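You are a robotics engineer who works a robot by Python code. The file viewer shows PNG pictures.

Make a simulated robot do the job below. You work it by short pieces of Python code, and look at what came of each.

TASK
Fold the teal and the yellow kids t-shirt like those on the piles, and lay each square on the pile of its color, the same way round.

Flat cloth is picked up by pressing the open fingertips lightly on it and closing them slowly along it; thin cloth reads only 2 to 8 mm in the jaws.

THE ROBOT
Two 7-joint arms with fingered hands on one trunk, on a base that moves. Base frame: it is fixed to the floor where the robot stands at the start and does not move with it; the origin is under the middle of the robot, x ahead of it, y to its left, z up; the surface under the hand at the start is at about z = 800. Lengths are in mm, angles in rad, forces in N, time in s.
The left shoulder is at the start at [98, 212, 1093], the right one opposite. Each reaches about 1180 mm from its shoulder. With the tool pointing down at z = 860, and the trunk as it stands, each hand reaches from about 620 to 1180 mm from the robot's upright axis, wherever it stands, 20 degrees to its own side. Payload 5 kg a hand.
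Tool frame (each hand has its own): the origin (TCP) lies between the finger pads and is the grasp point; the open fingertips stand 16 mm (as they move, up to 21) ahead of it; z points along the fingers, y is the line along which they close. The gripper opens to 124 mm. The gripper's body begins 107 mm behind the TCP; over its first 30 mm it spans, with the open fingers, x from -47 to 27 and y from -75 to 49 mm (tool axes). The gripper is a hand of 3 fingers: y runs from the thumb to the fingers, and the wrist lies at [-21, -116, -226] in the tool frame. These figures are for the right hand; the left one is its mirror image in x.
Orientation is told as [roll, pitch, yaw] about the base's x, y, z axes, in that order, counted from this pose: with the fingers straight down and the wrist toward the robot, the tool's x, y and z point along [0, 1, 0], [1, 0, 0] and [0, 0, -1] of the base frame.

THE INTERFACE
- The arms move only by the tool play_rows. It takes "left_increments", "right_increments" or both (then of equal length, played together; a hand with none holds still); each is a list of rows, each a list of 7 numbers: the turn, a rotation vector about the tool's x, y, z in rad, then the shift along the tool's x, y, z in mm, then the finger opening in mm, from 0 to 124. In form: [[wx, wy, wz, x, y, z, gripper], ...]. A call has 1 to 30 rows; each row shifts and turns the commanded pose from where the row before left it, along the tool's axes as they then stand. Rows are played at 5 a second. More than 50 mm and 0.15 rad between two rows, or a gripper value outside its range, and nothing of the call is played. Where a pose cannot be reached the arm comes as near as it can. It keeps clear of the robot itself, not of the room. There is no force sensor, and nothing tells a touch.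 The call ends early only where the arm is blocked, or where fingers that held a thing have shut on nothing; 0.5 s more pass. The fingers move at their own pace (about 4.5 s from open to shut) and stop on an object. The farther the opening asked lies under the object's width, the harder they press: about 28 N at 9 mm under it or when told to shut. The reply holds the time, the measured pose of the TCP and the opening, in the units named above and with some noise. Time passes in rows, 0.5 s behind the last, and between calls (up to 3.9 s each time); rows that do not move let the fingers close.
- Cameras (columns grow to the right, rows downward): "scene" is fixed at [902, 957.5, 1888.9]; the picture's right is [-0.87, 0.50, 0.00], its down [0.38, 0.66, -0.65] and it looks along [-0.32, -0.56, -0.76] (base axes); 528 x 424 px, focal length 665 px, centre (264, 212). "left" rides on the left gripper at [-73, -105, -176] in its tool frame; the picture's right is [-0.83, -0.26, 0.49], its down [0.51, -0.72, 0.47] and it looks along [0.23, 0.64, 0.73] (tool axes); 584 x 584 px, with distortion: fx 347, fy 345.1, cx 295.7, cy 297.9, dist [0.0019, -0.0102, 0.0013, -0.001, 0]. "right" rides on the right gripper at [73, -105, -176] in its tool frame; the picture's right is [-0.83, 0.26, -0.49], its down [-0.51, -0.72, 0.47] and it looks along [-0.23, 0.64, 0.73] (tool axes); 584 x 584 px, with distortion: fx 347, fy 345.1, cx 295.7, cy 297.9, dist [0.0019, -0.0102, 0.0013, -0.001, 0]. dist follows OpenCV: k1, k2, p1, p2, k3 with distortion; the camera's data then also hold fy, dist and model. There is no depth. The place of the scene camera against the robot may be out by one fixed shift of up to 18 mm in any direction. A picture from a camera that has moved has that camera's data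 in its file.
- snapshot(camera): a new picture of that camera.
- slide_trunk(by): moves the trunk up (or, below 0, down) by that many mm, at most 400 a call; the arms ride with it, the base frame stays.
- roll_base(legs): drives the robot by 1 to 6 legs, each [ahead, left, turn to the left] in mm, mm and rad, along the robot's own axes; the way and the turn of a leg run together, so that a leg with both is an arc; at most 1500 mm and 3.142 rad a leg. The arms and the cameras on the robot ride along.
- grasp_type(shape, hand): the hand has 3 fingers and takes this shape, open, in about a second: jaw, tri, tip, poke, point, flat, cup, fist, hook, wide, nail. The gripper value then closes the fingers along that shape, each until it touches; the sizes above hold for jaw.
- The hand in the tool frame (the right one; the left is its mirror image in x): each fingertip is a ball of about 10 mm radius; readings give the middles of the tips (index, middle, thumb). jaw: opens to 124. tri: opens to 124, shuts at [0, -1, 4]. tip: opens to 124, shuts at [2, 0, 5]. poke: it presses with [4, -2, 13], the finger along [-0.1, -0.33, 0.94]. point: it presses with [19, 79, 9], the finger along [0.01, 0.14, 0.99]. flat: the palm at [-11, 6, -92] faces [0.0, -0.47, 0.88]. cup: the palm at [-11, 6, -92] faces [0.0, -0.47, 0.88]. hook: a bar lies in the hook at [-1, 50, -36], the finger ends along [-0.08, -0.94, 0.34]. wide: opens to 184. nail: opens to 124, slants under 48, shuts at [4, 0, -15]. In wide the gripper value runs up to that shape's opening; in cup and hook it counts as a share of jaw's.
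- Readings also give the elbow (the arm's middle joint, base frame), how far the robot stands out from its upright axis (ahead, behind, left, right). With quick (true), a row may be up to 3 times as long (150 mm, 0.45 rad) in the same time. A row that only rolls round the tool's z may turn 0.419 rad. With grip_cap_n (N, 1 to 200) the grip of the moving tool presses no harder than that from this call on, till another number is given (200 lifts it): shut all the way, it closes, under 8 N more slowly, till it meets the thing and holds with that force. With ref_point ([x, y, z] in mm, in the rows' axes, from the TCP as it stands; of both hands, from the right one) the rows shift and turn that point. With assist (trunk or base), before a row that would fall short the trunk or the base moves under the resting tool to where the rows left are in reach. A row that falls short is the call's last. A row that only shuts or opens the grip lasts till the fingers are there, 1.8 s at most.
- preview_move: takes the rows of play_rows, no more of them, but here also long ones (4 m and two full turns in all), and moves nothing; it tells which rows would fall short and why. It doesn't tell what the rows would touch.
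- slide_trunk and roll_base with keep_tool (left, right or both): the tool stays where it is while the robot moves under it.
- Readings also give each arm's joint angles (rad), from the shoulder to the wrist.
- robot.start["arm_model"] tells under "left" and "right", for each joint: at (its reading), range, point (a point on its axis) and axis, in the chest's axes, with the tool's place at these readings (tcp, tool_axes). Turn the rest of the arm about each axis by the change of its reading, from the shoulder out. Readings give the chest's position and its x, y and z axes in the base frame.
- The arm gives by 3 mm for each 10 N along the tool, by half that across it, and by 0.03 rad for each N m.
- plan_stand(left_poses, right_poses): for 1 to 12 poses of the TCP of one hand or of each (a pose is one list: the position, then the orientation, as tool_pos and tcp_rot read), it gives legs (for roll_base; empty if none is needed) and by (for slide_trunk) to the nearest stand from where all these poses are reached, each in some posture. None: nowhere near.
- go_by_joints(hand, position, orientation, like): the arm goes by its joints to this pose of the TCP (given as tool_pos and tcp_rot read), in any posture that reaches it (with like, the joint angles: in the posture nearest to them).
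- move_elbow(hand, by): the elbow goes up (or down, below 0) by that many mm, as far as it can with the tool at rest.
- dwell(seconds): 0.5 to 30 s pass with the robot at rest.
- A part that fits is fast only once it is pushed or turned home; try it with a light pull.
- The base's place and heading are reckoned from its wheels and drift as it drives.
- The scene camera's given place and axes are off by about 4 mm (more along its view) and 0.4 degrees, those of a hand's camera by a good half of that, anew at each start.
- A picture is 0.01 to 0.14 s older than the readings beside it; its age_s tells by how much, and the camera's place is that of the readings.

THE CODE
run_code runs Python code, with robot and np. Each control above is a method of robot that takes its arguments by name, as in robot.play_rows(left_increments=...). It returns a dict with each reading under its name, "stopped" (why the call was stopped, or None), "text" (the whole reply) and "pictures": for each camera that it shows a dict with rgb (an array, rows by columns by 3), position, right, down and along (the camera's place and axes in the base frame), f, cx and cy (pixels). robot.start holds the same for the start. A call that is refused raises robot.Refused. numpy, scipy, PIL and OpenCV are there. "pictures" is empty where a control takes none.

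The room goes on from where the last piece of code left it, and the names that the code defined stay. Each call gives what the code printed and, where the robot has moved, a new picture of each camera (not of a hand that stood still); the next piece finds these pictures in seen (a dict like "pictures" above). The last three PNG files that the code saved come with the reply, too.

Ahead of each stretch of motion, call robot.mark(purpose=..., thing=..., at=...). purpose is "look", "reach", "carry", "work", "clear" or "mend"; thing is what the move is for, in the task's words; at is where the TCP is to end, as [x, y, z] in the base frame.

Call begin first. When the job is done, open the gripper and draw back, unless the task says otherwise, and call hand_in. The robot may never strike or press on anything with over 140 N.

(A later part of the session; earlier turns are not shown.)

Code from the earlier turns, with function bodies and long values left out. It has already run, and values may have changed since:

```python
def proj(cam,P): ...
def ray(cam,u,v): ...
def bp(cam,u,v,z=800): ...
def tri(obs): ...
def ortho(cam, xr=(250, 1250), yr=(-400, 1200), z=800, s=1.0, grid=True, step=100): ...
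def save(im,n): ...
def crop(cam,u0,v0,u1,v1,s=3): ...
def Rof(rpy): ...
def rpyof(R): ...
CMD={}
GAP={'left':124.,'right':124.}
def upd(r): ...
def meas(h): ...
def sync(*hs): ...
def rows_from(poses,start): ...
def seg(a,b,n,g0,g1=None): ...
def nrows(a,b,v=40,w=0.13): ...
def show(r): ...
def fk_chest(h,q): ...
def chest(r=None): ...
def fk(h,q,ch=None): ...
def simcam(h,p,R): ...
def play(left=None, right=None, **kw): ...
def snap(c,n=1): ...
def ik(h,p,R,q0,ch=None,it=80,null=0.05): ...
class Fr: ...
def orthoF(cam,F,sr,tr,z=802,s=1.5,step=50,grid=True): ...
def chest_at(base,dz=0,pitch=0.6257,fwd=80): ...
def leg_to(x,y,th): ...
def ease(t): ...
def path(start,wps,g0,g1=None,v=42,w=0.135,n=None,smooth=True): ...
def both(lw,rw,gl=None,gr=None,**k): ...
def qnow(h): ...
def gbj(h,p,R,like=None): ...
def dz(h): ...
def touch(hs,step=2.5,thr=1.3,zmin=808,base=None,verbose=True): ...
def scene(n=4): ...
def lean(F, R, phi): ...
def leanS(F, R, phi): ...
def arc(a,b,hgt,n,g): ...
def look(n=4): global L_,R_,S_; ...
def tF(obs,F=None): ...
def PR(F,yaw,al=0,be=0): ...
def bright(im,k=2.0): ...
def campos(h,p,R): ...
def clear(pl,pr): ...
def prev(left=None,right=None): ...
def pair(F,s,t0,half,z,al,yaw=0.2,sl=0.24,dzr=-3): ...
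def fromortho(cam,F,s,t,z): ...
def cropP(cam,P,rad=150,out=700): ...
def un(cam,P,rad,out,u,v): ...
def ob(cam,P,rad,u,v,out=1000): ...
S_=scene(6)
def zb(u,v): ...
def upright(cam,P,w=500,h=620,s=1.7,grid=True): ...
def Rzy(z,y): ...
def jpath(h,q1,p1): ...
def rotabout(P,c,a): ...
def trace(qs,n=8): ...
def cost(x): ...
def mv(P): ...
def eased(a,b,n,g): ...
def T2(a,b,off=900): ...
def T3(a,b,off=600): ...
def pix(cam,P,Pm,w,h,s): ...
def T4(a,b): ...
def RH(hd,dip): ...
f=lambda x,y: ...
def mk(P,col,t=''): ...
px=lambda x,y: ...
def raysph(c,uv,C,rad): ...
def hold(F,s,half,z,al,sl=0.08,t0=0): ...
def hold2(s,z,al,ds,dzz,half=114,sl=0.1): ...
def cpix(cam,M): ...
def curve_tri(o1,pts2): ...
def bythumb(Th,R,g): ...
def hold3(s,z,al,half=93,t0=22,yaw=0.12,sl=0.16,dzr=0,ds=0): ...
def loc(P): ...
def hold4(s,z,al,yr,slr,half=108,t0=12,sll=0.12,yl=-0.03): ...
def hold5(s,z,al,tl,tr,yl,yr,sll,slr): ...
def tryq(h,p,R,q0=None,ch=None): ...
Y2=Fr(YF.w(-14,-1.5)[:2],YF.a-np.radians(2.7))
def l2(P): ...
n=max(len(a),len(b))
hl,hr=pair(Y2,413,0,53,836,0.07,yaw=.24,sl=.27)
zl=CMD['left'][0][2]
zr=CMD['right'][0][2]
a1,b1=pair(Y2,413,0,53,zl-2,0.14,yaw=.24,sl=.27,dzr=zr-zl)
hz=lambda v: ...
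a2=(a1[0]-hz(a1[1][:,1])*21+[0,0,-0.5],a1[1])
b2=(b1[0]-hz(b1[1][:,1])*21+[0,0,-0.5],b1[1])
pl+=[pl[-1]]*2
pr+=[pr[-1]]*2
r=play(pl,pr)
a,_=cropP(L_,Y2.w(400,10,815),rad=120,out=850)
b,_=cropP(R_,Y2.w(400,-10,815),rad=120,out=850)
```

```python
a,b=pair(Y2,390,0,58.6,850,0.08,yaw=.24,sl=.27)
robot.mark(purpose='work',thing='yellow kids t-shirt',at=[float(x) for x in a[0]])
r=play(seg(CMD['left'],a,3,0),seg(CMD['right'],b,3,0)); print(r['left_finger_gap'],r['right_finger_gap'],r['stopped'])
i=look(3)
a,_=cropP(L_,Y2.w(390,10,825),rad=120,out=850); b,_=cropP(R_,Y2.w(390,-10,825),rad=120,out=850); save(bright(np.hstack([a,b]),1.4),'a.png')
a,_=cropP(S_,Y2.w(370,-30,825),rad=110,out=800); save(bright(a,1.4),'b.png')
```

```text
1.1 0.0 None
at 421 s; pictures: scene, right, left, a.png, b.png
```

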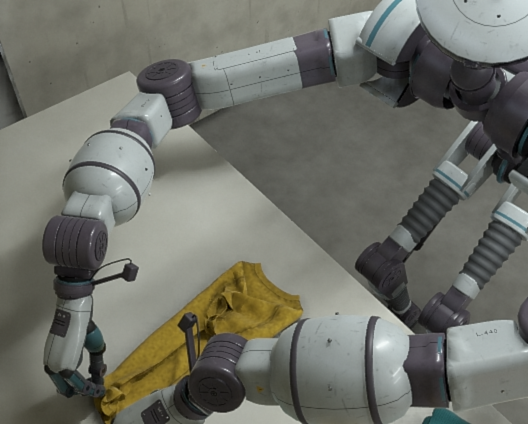

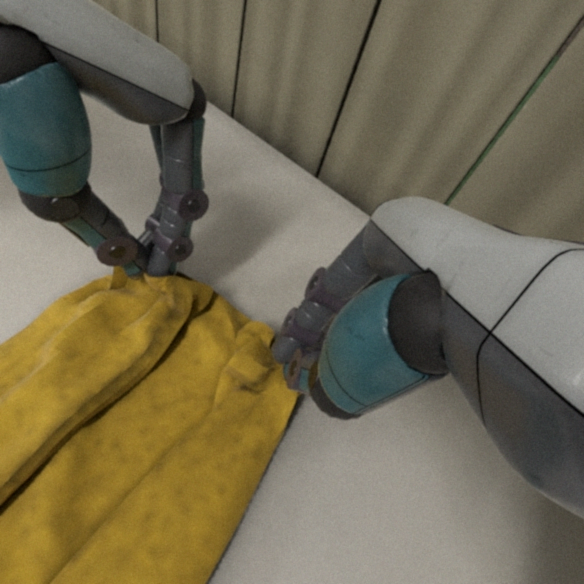

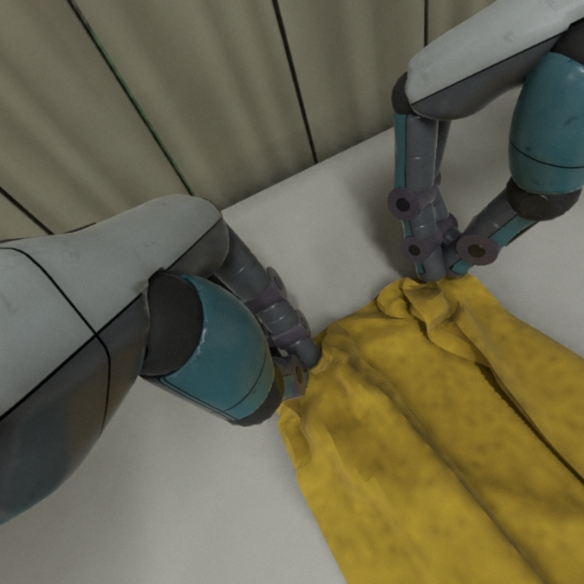

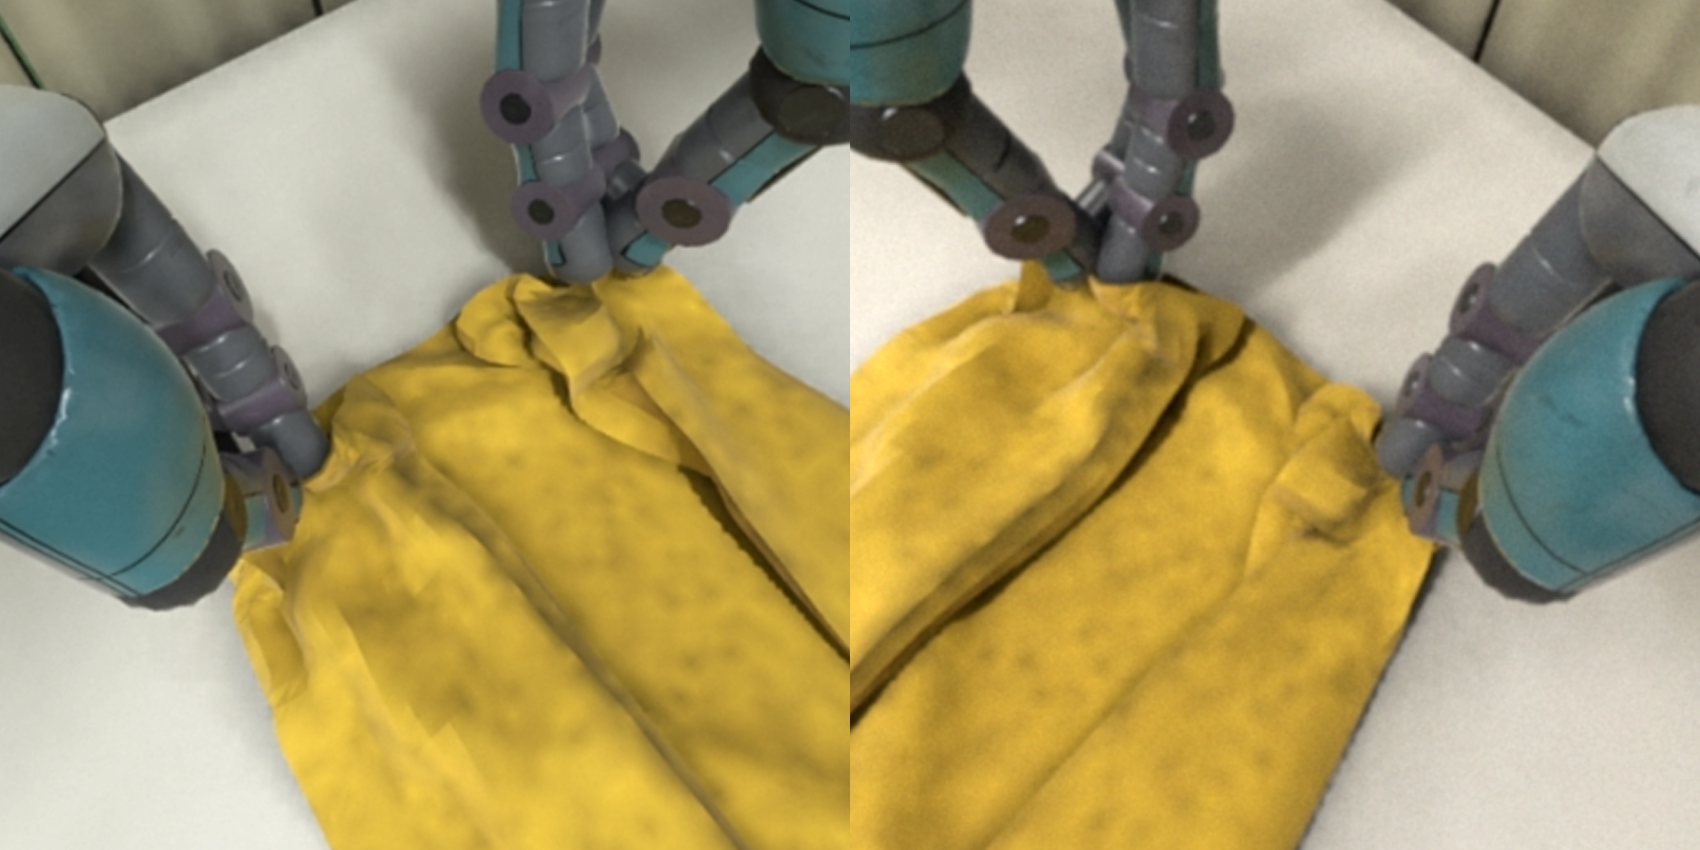

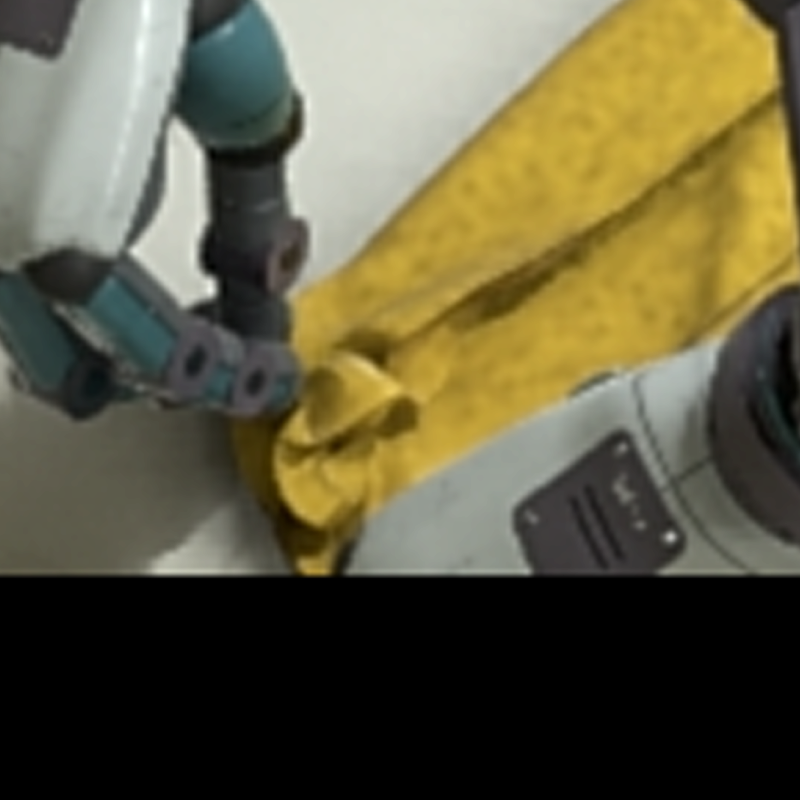

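```python
w=[pair(Y2,375,0.5,58.6,880,0.03,yaw=.24,sl=.27),pair(Y2,345,1,58.6,912,-0.04,yaw=.24,sl=.27)]
pl,pr=both([x[0] for x in w],[x[1] for x in w],v=16)
r=play(pl,pr); print(r['left_finger_gap'],r['right_finger_gap'],r['stopped'])
i=look(4)
a,_=cropP(L_,Y2.w(345,10,880),rad=130,out=850); b,_=cropP(R_,Y2.w(345,-10,880),rad=130,out=850); save(bright(np.hstack([a,b]),1.4),'a.png')
a,_=cropP(S_,Y2.w(330,-30,860),rad=130,out=900); save(bright(a,1.4),'b.png')
```

```text
STOPPED clock: 422.3
left_tool_pos: [827.7, 483.9, 911.1]
left_tcp_rot: [-0.253, -0.099, 0.1]
left_finger_gap: 1.1
left_shape: jaw
left_fingertips: [[-8.0, 7.2, 3.5], [15.2, 9.2, 4.2], [3.1, -2.9, 1.6]]
left_joint angles: [2.552, 0.552, -2.023, 1.691, 1.187, -0.721, 1.356]
left_elbow: [362.1, 831.0, 1225.9]
right_tool_pos: [864.1, 370.5, 907.2]
right_tcp_rot: [0.264, -0.103, 0.539]
right_finger_gap: 0.0
right_shape: jaw
right_fingertips: [[9.4, 8.5, 6.0], [-15.4, 4.0, 3.1], [-1.1, 0.1, 0.0]]
right_joint angles: [1.948, 0.787, -1.183, 1.634, 1.251, -1.012, 0.586]
right_elbow: [531.1, -118.0, 1017.2]
left joints allow a turn about the tool's z of: [0.349, -2.443]
right joints allow a turn about the tool's z of: [2.793, -2.967]
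trunk travel left (down, up): [-282.0, 282.0]
robot x, y, heading: [-30.5, 293.7, 0.226]
stands out: [950.0, 300.0, 530.0, 620.0]
chest position: [52.6, 312.3, 1104.4]
chest axes: [[0.7894, 0.1829, -0.586], [-0.2257, 0.9742, 0.0001], [0.5709, 0.1322, 0.8103]]
stopped in row 5 (right hand): the held thing left the tool; the commanded pose is now the measured one
1.1 0.0 stopped in row 5 (right hand): the held thing left the tool; the commanded pose is now the measured one
at 423 s; pictures: scene, right, left, a.png, b.png
```

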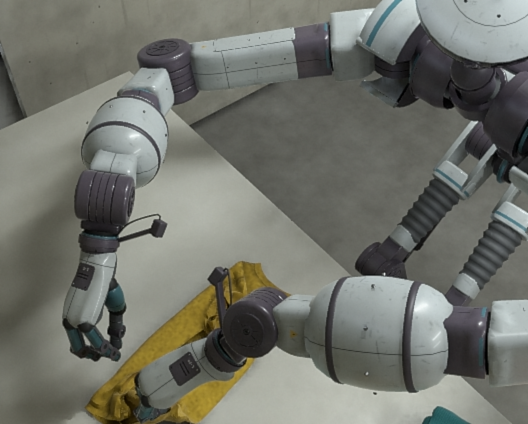

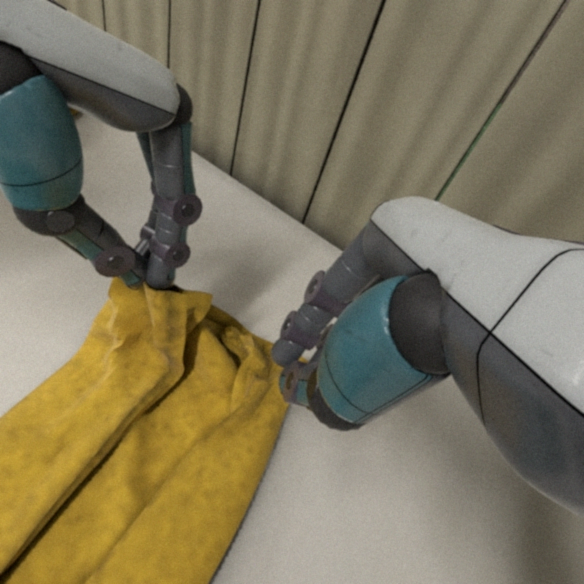

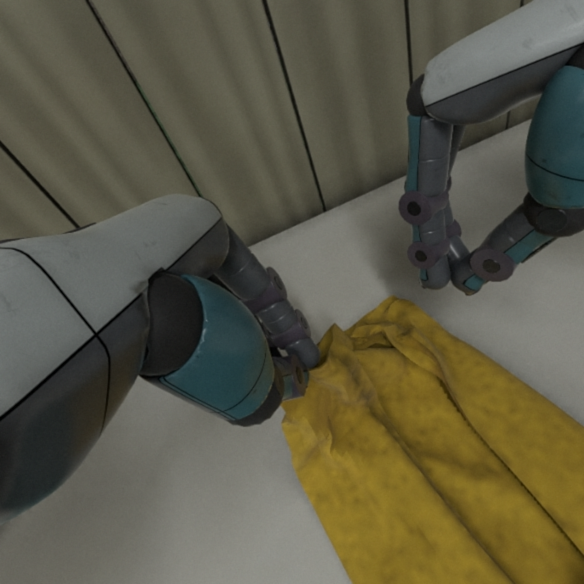

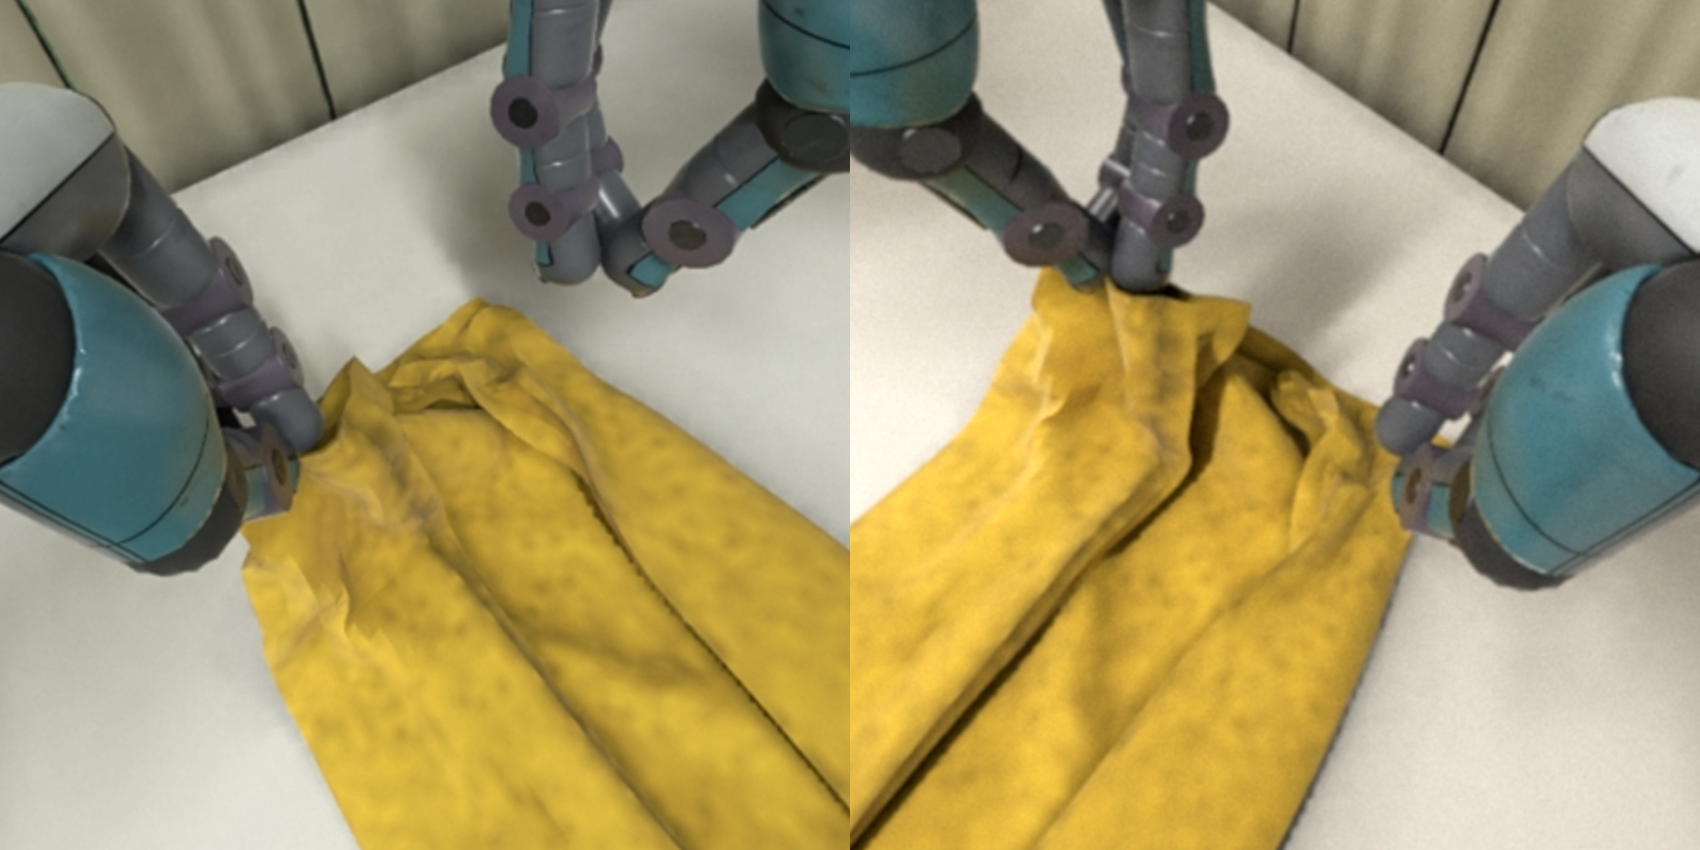

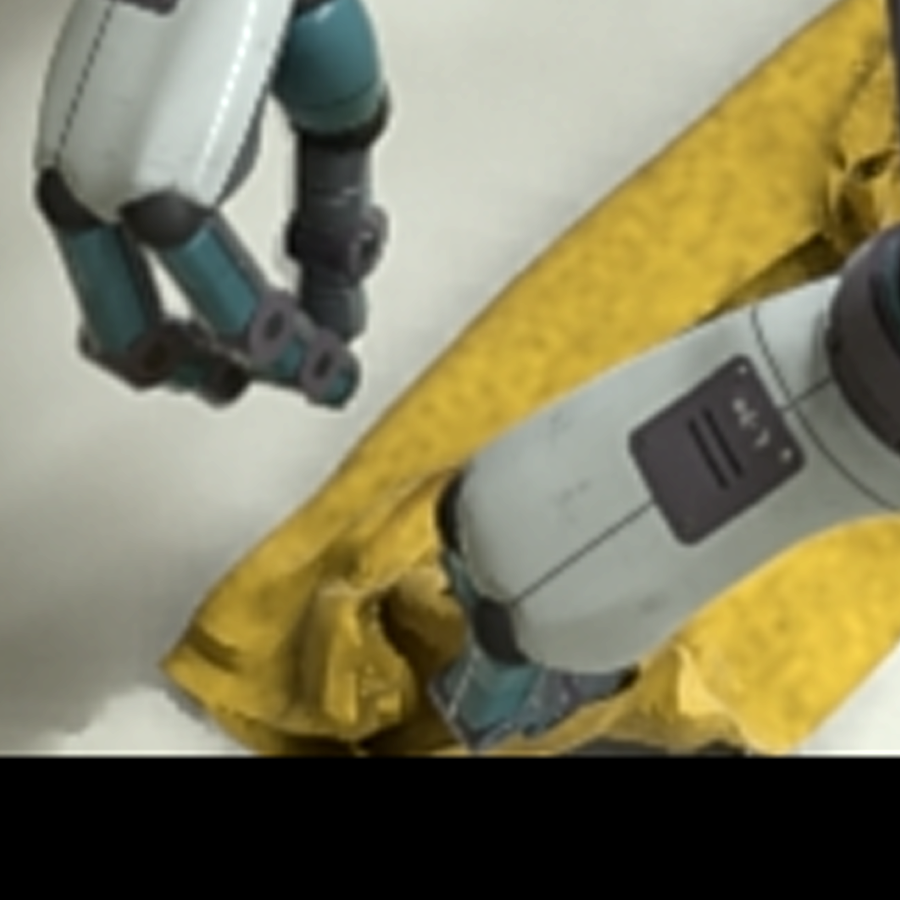

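```python
i=look(6)
a,M1=cropP(L_,Y2.w(385,-15,850),rad=95,out=900); fl=cpix(L_,M1)
b,M2=cropP(R_,Y2.w(385,0,850),rad=95,out=900); fr=cpix(R_,M2)
c,M3=cropP(S_,Y2.w(380,-30,830),rad=95,out=900); fs=cpix(S_,M3)
save(bright(np.hstack([a,b]),1.5),'a.png'); save(bright(c,1.4),'b.png')
print(l2(CMD['left'][0]),l2(CMD['right'][0]),GAP)
```

```text
[346.5  59.5 911.1] [345.4 -59.5 907.2] {'left': np.float64(0.0), 'right': np.float64(0.0)}
at 423 s; pictures: a.png, b.png
```

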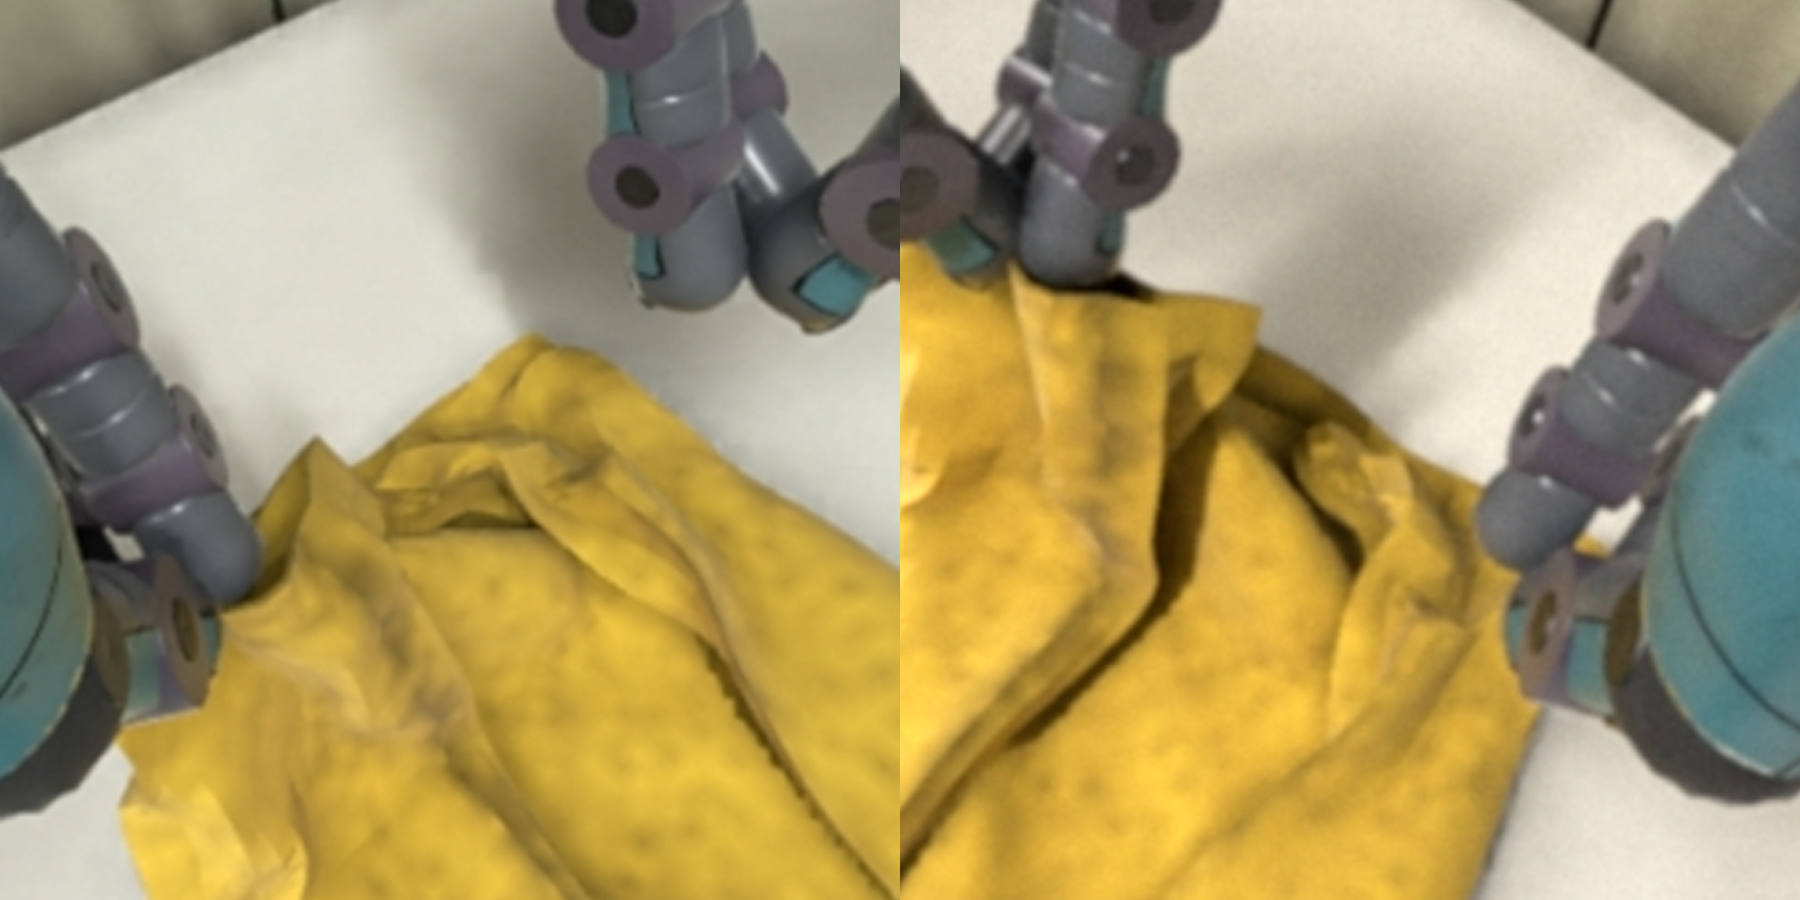

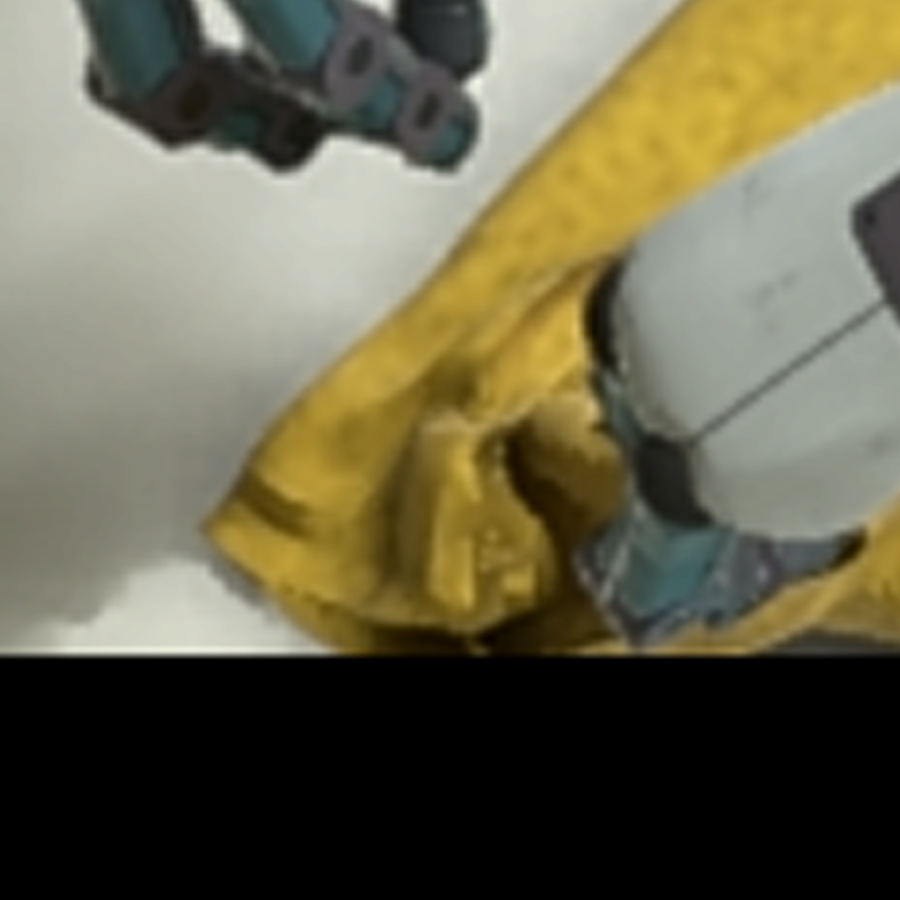

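```python
print('Rcorner',tF([fl(533,335),fs(205,527)],Y2))
print('Lflap corner',tF([fl(318,437),fr(358,305)],Y2))
print('Rflap tip',tF([fl(385,470),fr(420,428)],Y2),tF([fl(385,470),fs(480,628)],Y2))
def ctri(o1,pts2,F=Y2):
    best=None
    for (a,b) in zip(pts2[:-1],pts2[1:]):
        for t in np.linspace(0,1,30):
            o2=(a[0],a[1]+(b[1]-a[1])*t,a[2]+(b[2]-a[2])*t)
            P,e=tri([o1,o2])
            if best is None or e[0]<best[1]: best=(P,e[0])
    return np.r_[F.l(best[0]),best[0][2]].round(1),round(best[1],1)
hemR=[fr(*q) for q in [(225,272),(355,342),(420,378),(470,420),(520,460),(580,487),(700,540)]]
for q in [(355,468),(400,432),(450,395),(500,355)]: print('hem',ctri(fl(*q),hemR))
for q in [(230,565),(270,605),(330,645)]: print('hemS',ctri(fs(*q),hemR))
print('ridge',tF([fl(390,540),fr(325,428)],Y2))
save(np.hstack([bright(orthoF(L_,Y2,(200,470),(-120,120),z=812,s=3.6,step=20),1.3),bright(orthoF(R_,Y2,(200,470),(-120,120),z=812,s=3.6,step=20),1.3)]),'a.png')
```

```text
Rcorner (array([425.1, -63.6, 816.9]), array([1.1, 1.1]))
Lflap corner (array([366. ,  18.4, 902.2]), array([0.5, 0.5]))
Rflap tip (array([376. ,   4. , 866.5]), array([1.6, 1.6])) (array([402.5,  -0.4, 828.5]), array([5.5, 5.5]))
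hem (array([345.3,  20.1, 917.1]), 0.0)
hem (array([370.2,   1.1, 885.5]), 0.0)
hem (array([431.3, -39.8, 805.8]), 0.0)
hem (array([430.9, -57. , 809.9]), 0.0)
hemS (array([426.6, -52.4, 814.6]), 0.1)
hemS (array([426.3, -40.2, 812.2]), 0.2)
hemS (array([423.3, -23. , 812.5]), 0.0)
ridge (array([355.2,  14.9, 877.1]), array([0.5, 0.5]))
at 423 s; pictures: a.png
```

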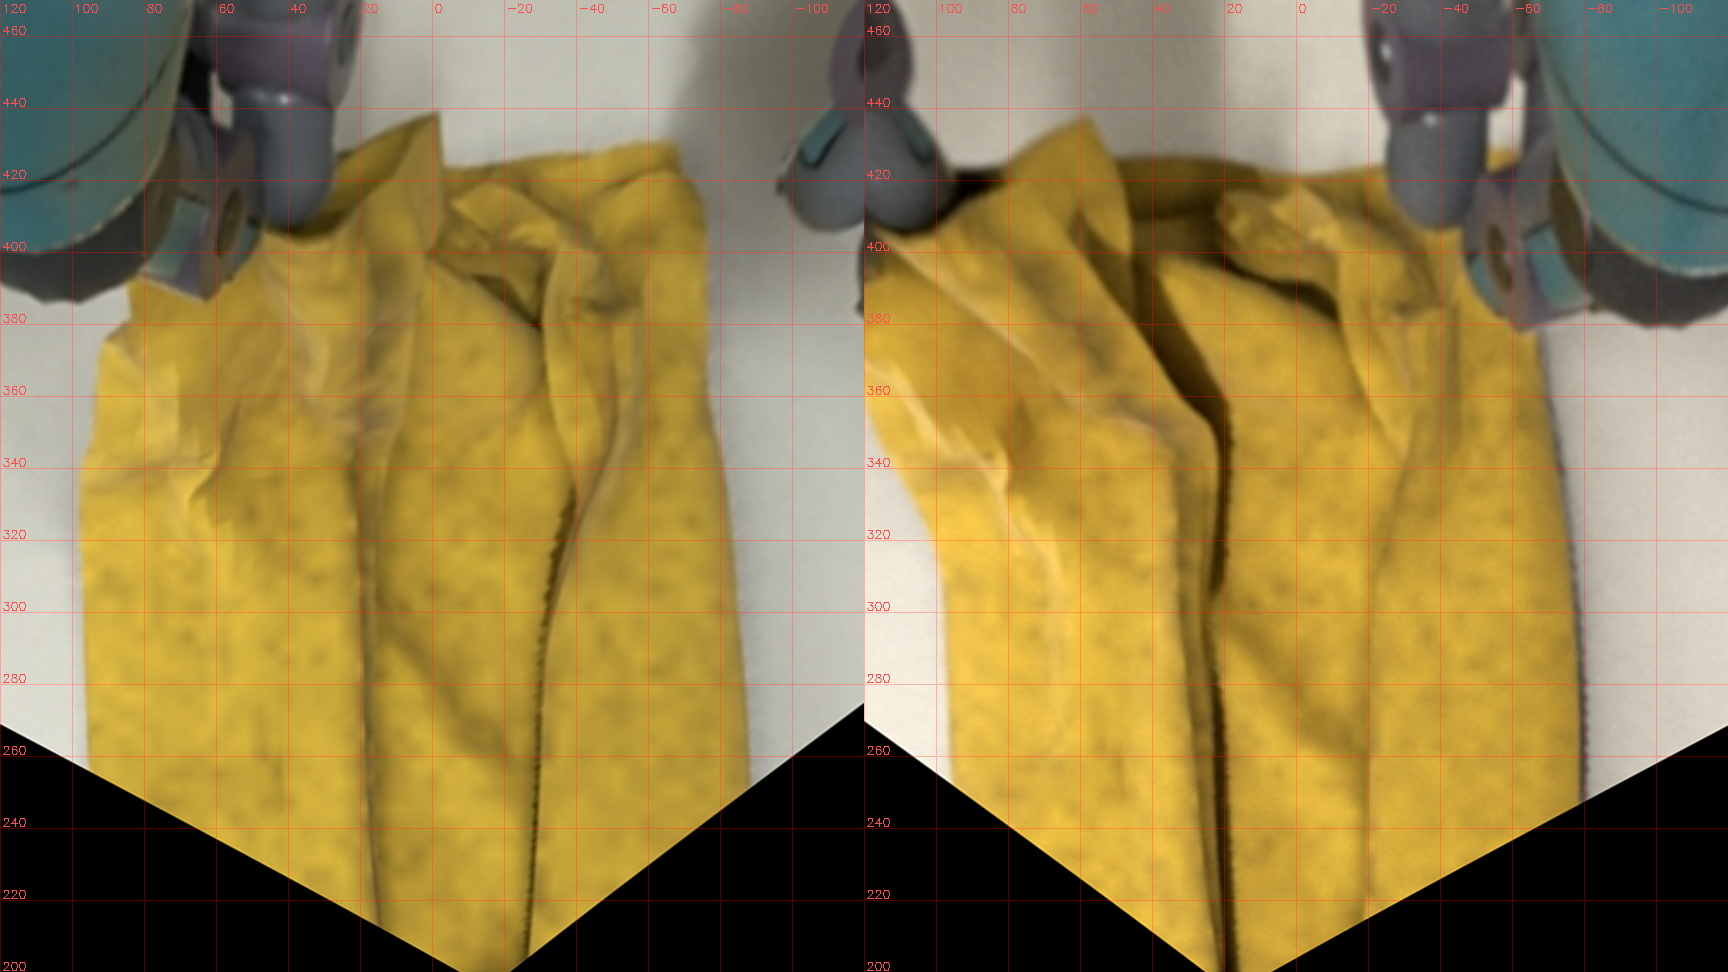

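```python
def HP(s,t,z,yaw,al,sl): return (Y2.w(s,t,z),lean(Y2,PR(Y2,yaw,al),sl))
for a,b in [((-.3,.38),(.15,-.05)),((-.35,.42),(.15,-.03)),((-.35,.42),(.2,-.05)),((-.4,.45),(.15,0))]:
    print(a,b,[clear([HP(394,62,834,a[0],0,a[1])+(0,)],[HP(s,-48,z,b[0],0.0,b[1])+(0,)]) for s,z in [(410,865),(410,822),(385,822)]])
lw=[HP(378,61,878,-.33,0,.38),HP(398,63,836,-.38,0.0,.44)]; rw=[HP(385,-58,895,.2,0,-.15),HP(410,-50,868,.17,0.03,-.03)]
pl,pr=both(lw,rw,0,42,v=13)
t=prev(pl,pr); cl=clear(pl,pr); print(len(pl),t,cl)
```

```text
(-0.3, 0.38) (0.15, -0.05) [48, 43, 40]
(-0.35, 0.42) (0.15, -0.03) [57, 52, 49]
(-0.35, 0.42) (0.2, -0.05) [66, 61, 59]
(-0.4, 0.45) (0.15, 0) [64, 58, 55]
8 every row is in reach 70
at 423 s; pictures: scene
```

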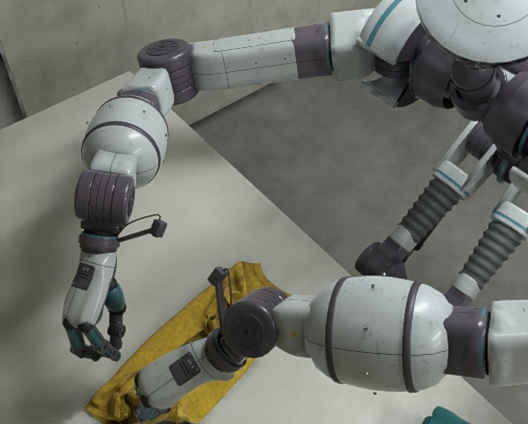

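```python
robot.mark(purpose='mend',thing='yellow kids t-shirt',at=[float(x) for x in rw[-1][0]])
r=play(pl,pr); show(r)
i=look(5)
a,M1=cropP(L_,Y2.w(400,-15,820),rad=100,out=900); fl=cpix(L_,M1)
b,M2=cropP(R_,Y2.w(400,0,820),rad=100,out=900); fr=cpix(R_,M2)
save(bright(np.hstack([a,b]),1.5),'a.png')
save(np.hstack([bright(orthoF(c,Y2,(280,470),(-120,120),z=813,s=2.7,step=20),1.3) for c in (L_,R_,S_)]),'b.png')
```

```text
t 424.9 stopped None base [-30.5, 293.7, 0.226] chest [52.1, 312.4, 1103.9]
left [875.5, 504.0, 836.7] [-0.412, -0.157, -0.03] gap 1.1 q [2.367, 0.569, -2.002, 1.496, 1.36, -0.393, 1.012] el [374.0, 839.8, 1148.0]
right [922.5, 399.9, 868.7] [0.03, 0.023, 0.494] gap 38.9 q [2.04, 0.585, -1.307, 1.388, 1.119, -1.164, 0.557] el [572.1, -26.0, 1035.8]
at 425 s; pictures: scene, right, left, a.png, b.png
```

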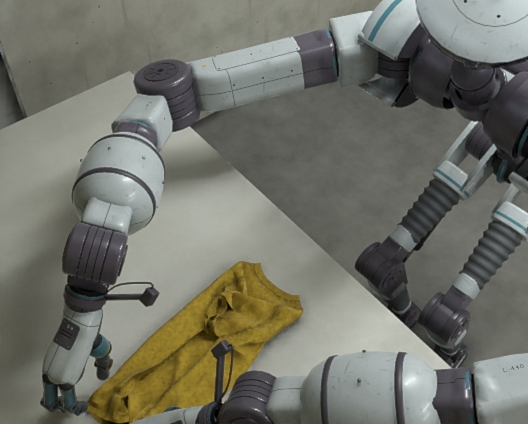

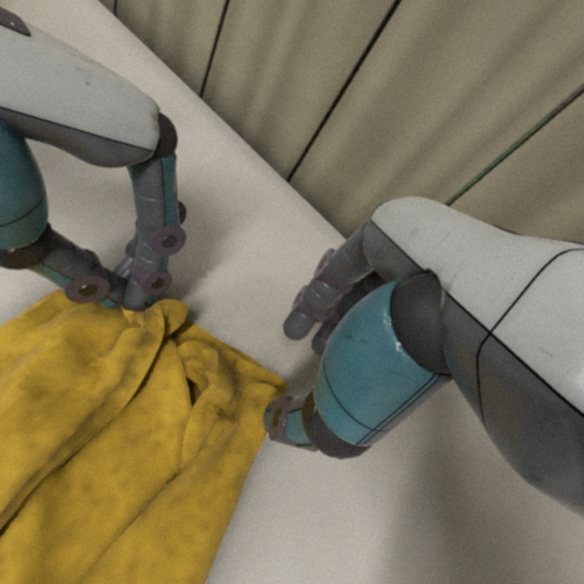

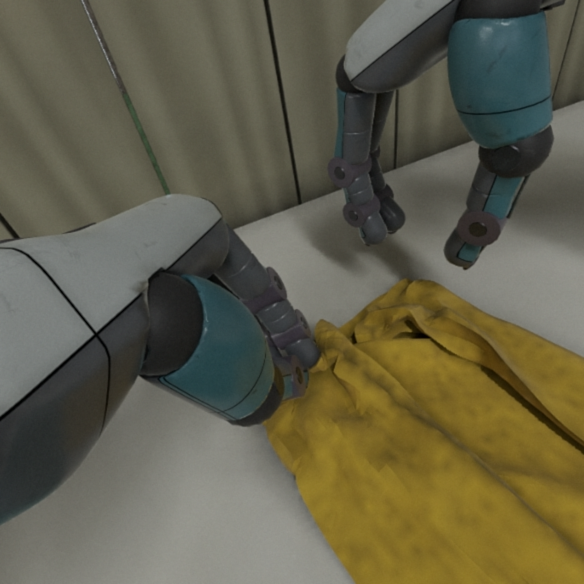

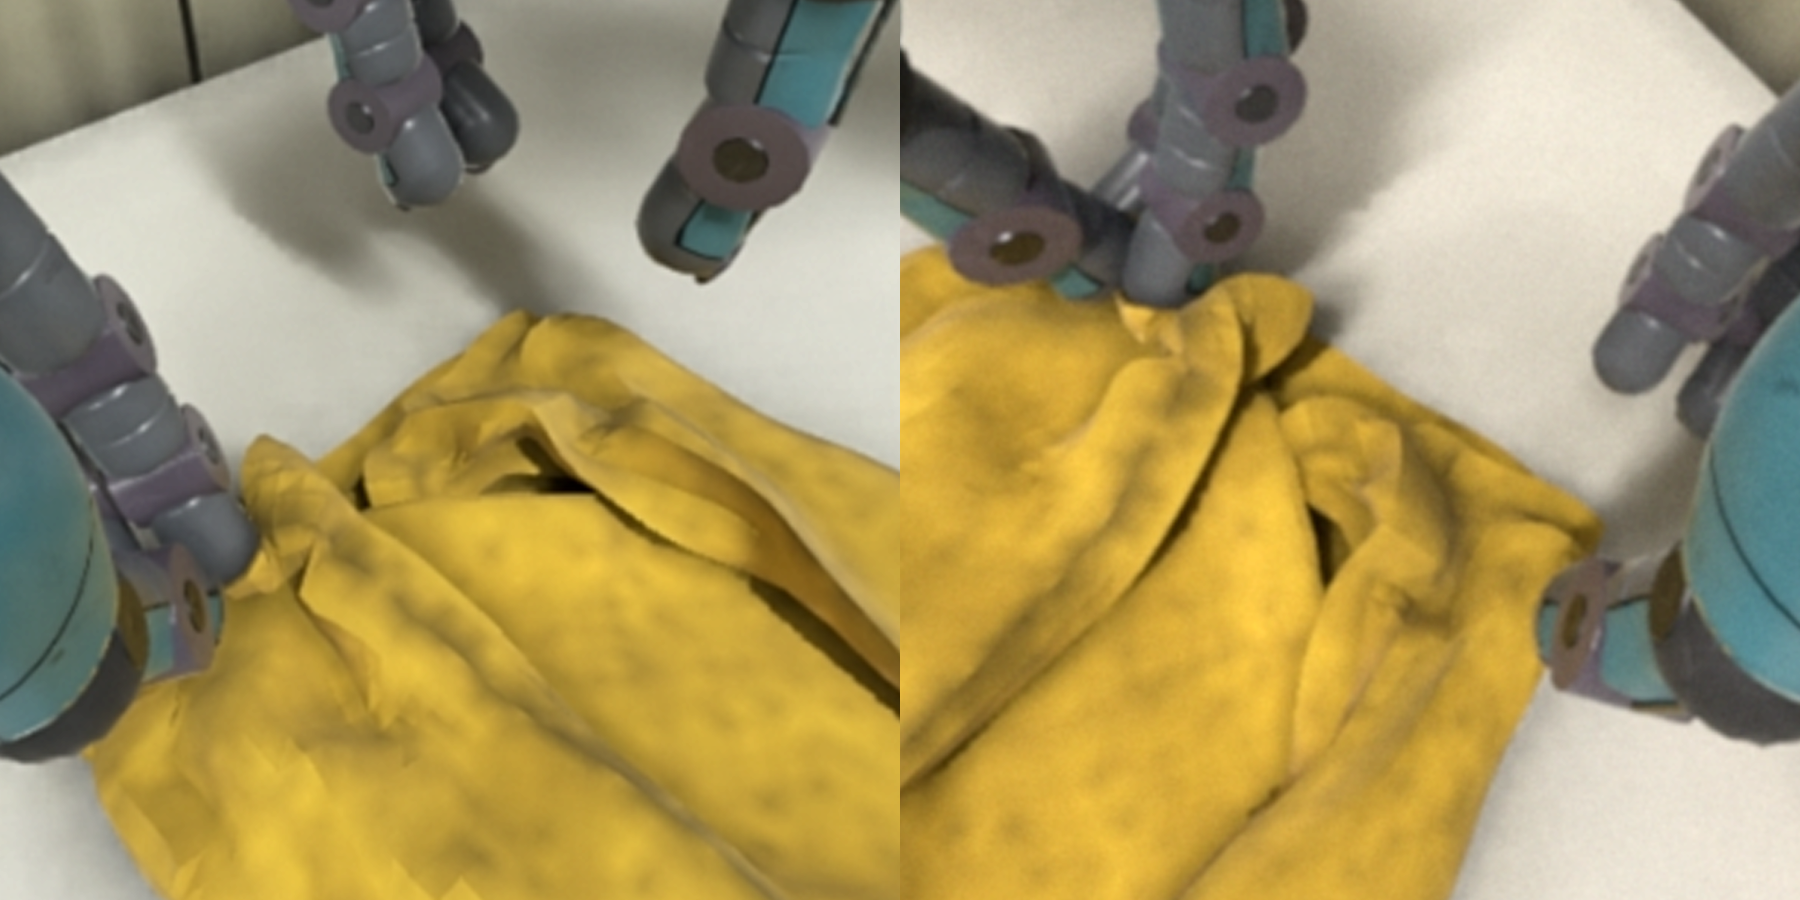

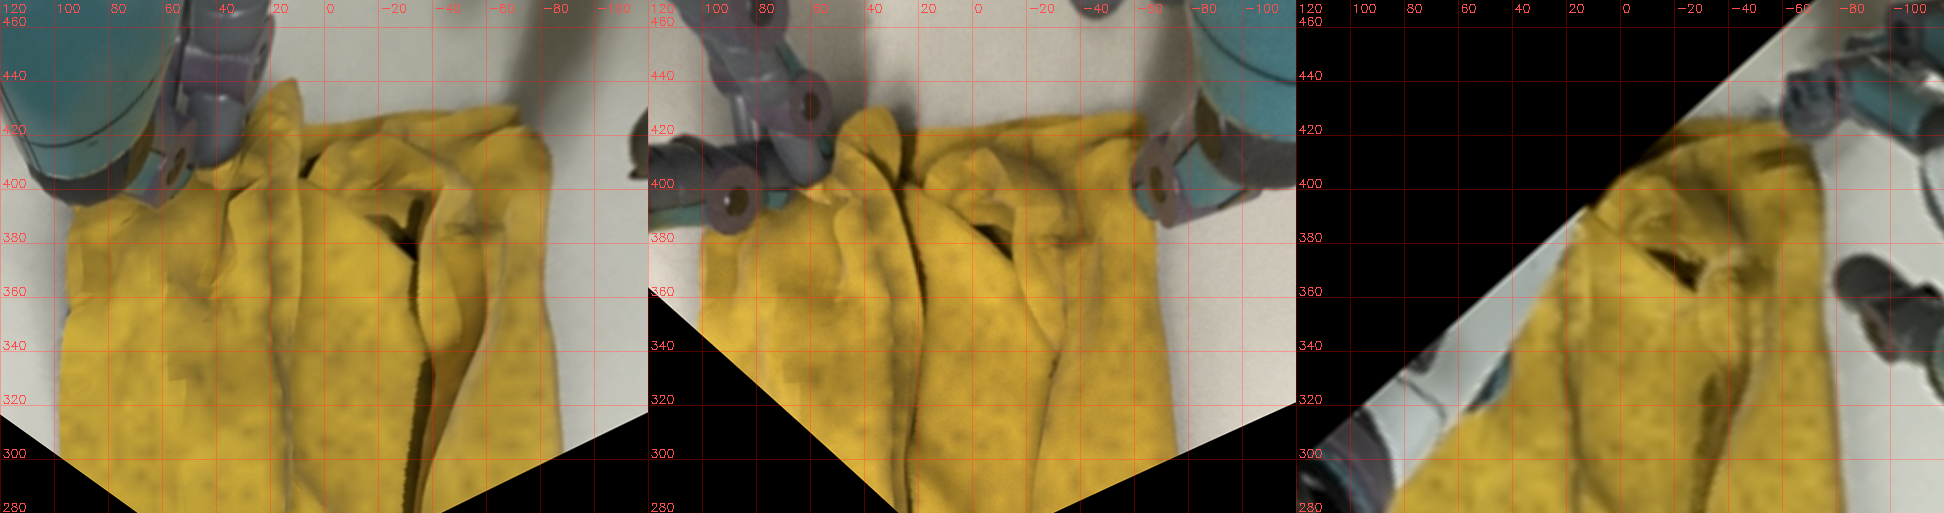

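```python
w=HP(405.5,-46,827,.17,0.02,-.03)
ps=path(CMD['right'],[w],42,42,v=14)
print(clear([CMD['left']+(0,)],ps))
robot.mark(purpose='reach',thing='yellow kids t-shirt',at=[float(x) for x in w[0]])
r=play(right=ps); print(dz('right'),r['right_fingertips'])
r=touch(['right'],step=2.5,thr=2.0,zmin=812,base={'right':min(0,dz('right'))}); print(r['right_fingertips'])
i=look(3)
a,_=cropP(L_,Y2.w(405,-40,815),rad=80,out=850); b,_=cropP(R_,Y2.w(405,-40,815),rad=80,out=850); save(bright(np.hstack([a,b]),1.4),'a.png')
```

```text
58
1.0 [[8.3, 30.1, 4.9], [-16.2, 31.2, 5.2], [-0.3, -31.0, 4.1]]
[('right', np.float64(824.5), np.float64(0.6), 39.2, [0.028, 0.011])]
[('right', np.float64(822.0), np.float64(0.8), 39.2, [0.028, 0.011])]
[('right', np.float64(819.5), np.float64(2.0), 41.4, [0.028, 0.011])]
[[8.3, 30.1, 4.9], [-16.2, 31.2, 5.2], [-0.7, -31.9, 3.2]]
at 428 s; pictures: scene, right, a.png
```

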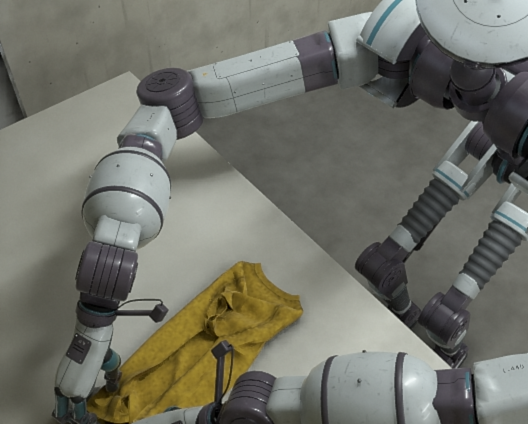

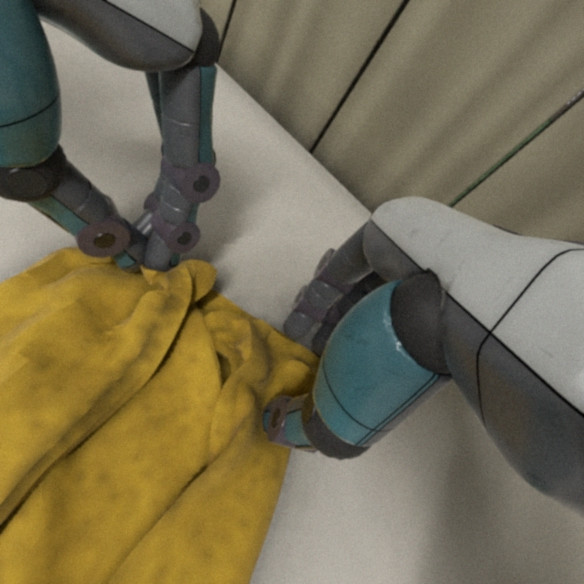

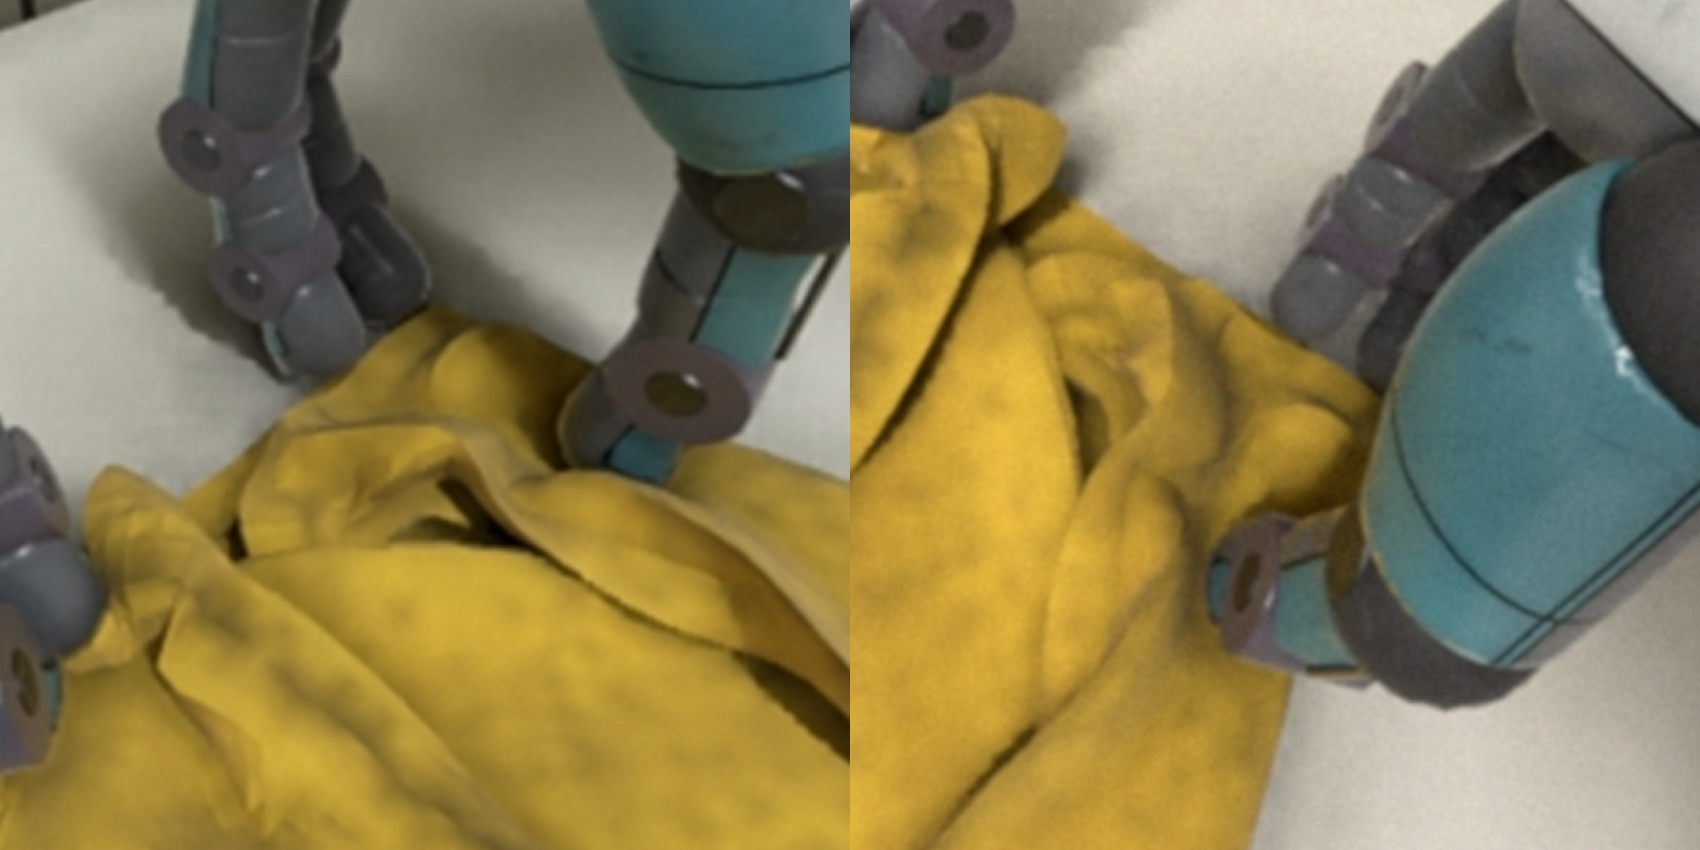

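```python
q,Q=CMD['right']
e=(q-hz(Q[:,1])*23+[0,0,-1.8],HP(0,0,0,.17,-0.01,-.03)[1])
ps=seg((q+[0,0,-0.8],Q),e,10,42,0); ps+=[ps[-1]]*2
r=play(right=ps); print(dz('right'),r['right_finger_gap'],r['right_fingertips'],l2(CMD['right'][0]))
i=look(3)
a,_=cropP(L_,Y2.w(390,-40,815),rad=80,out=850); b,_=cropP(R_,Y2.w(390,-40,815),rad=80,out=850); save(bright(np.hstack([a,b]),1.4),'a.png')
a,_=cropP(S_,Y2.w(380,-50,820),rad=80,out=700); save(bright(a,1.4),'b.png')
```

```text
2.199999999999932 5.9 [[8.7, 12.4, 4.7], [-15.2, 8.5, 2.4], [0.6, -6.5, 0.7]] [382.8 -49.9 817.7]
at 431 s; pictures: scene, right, a.png, b.png
```

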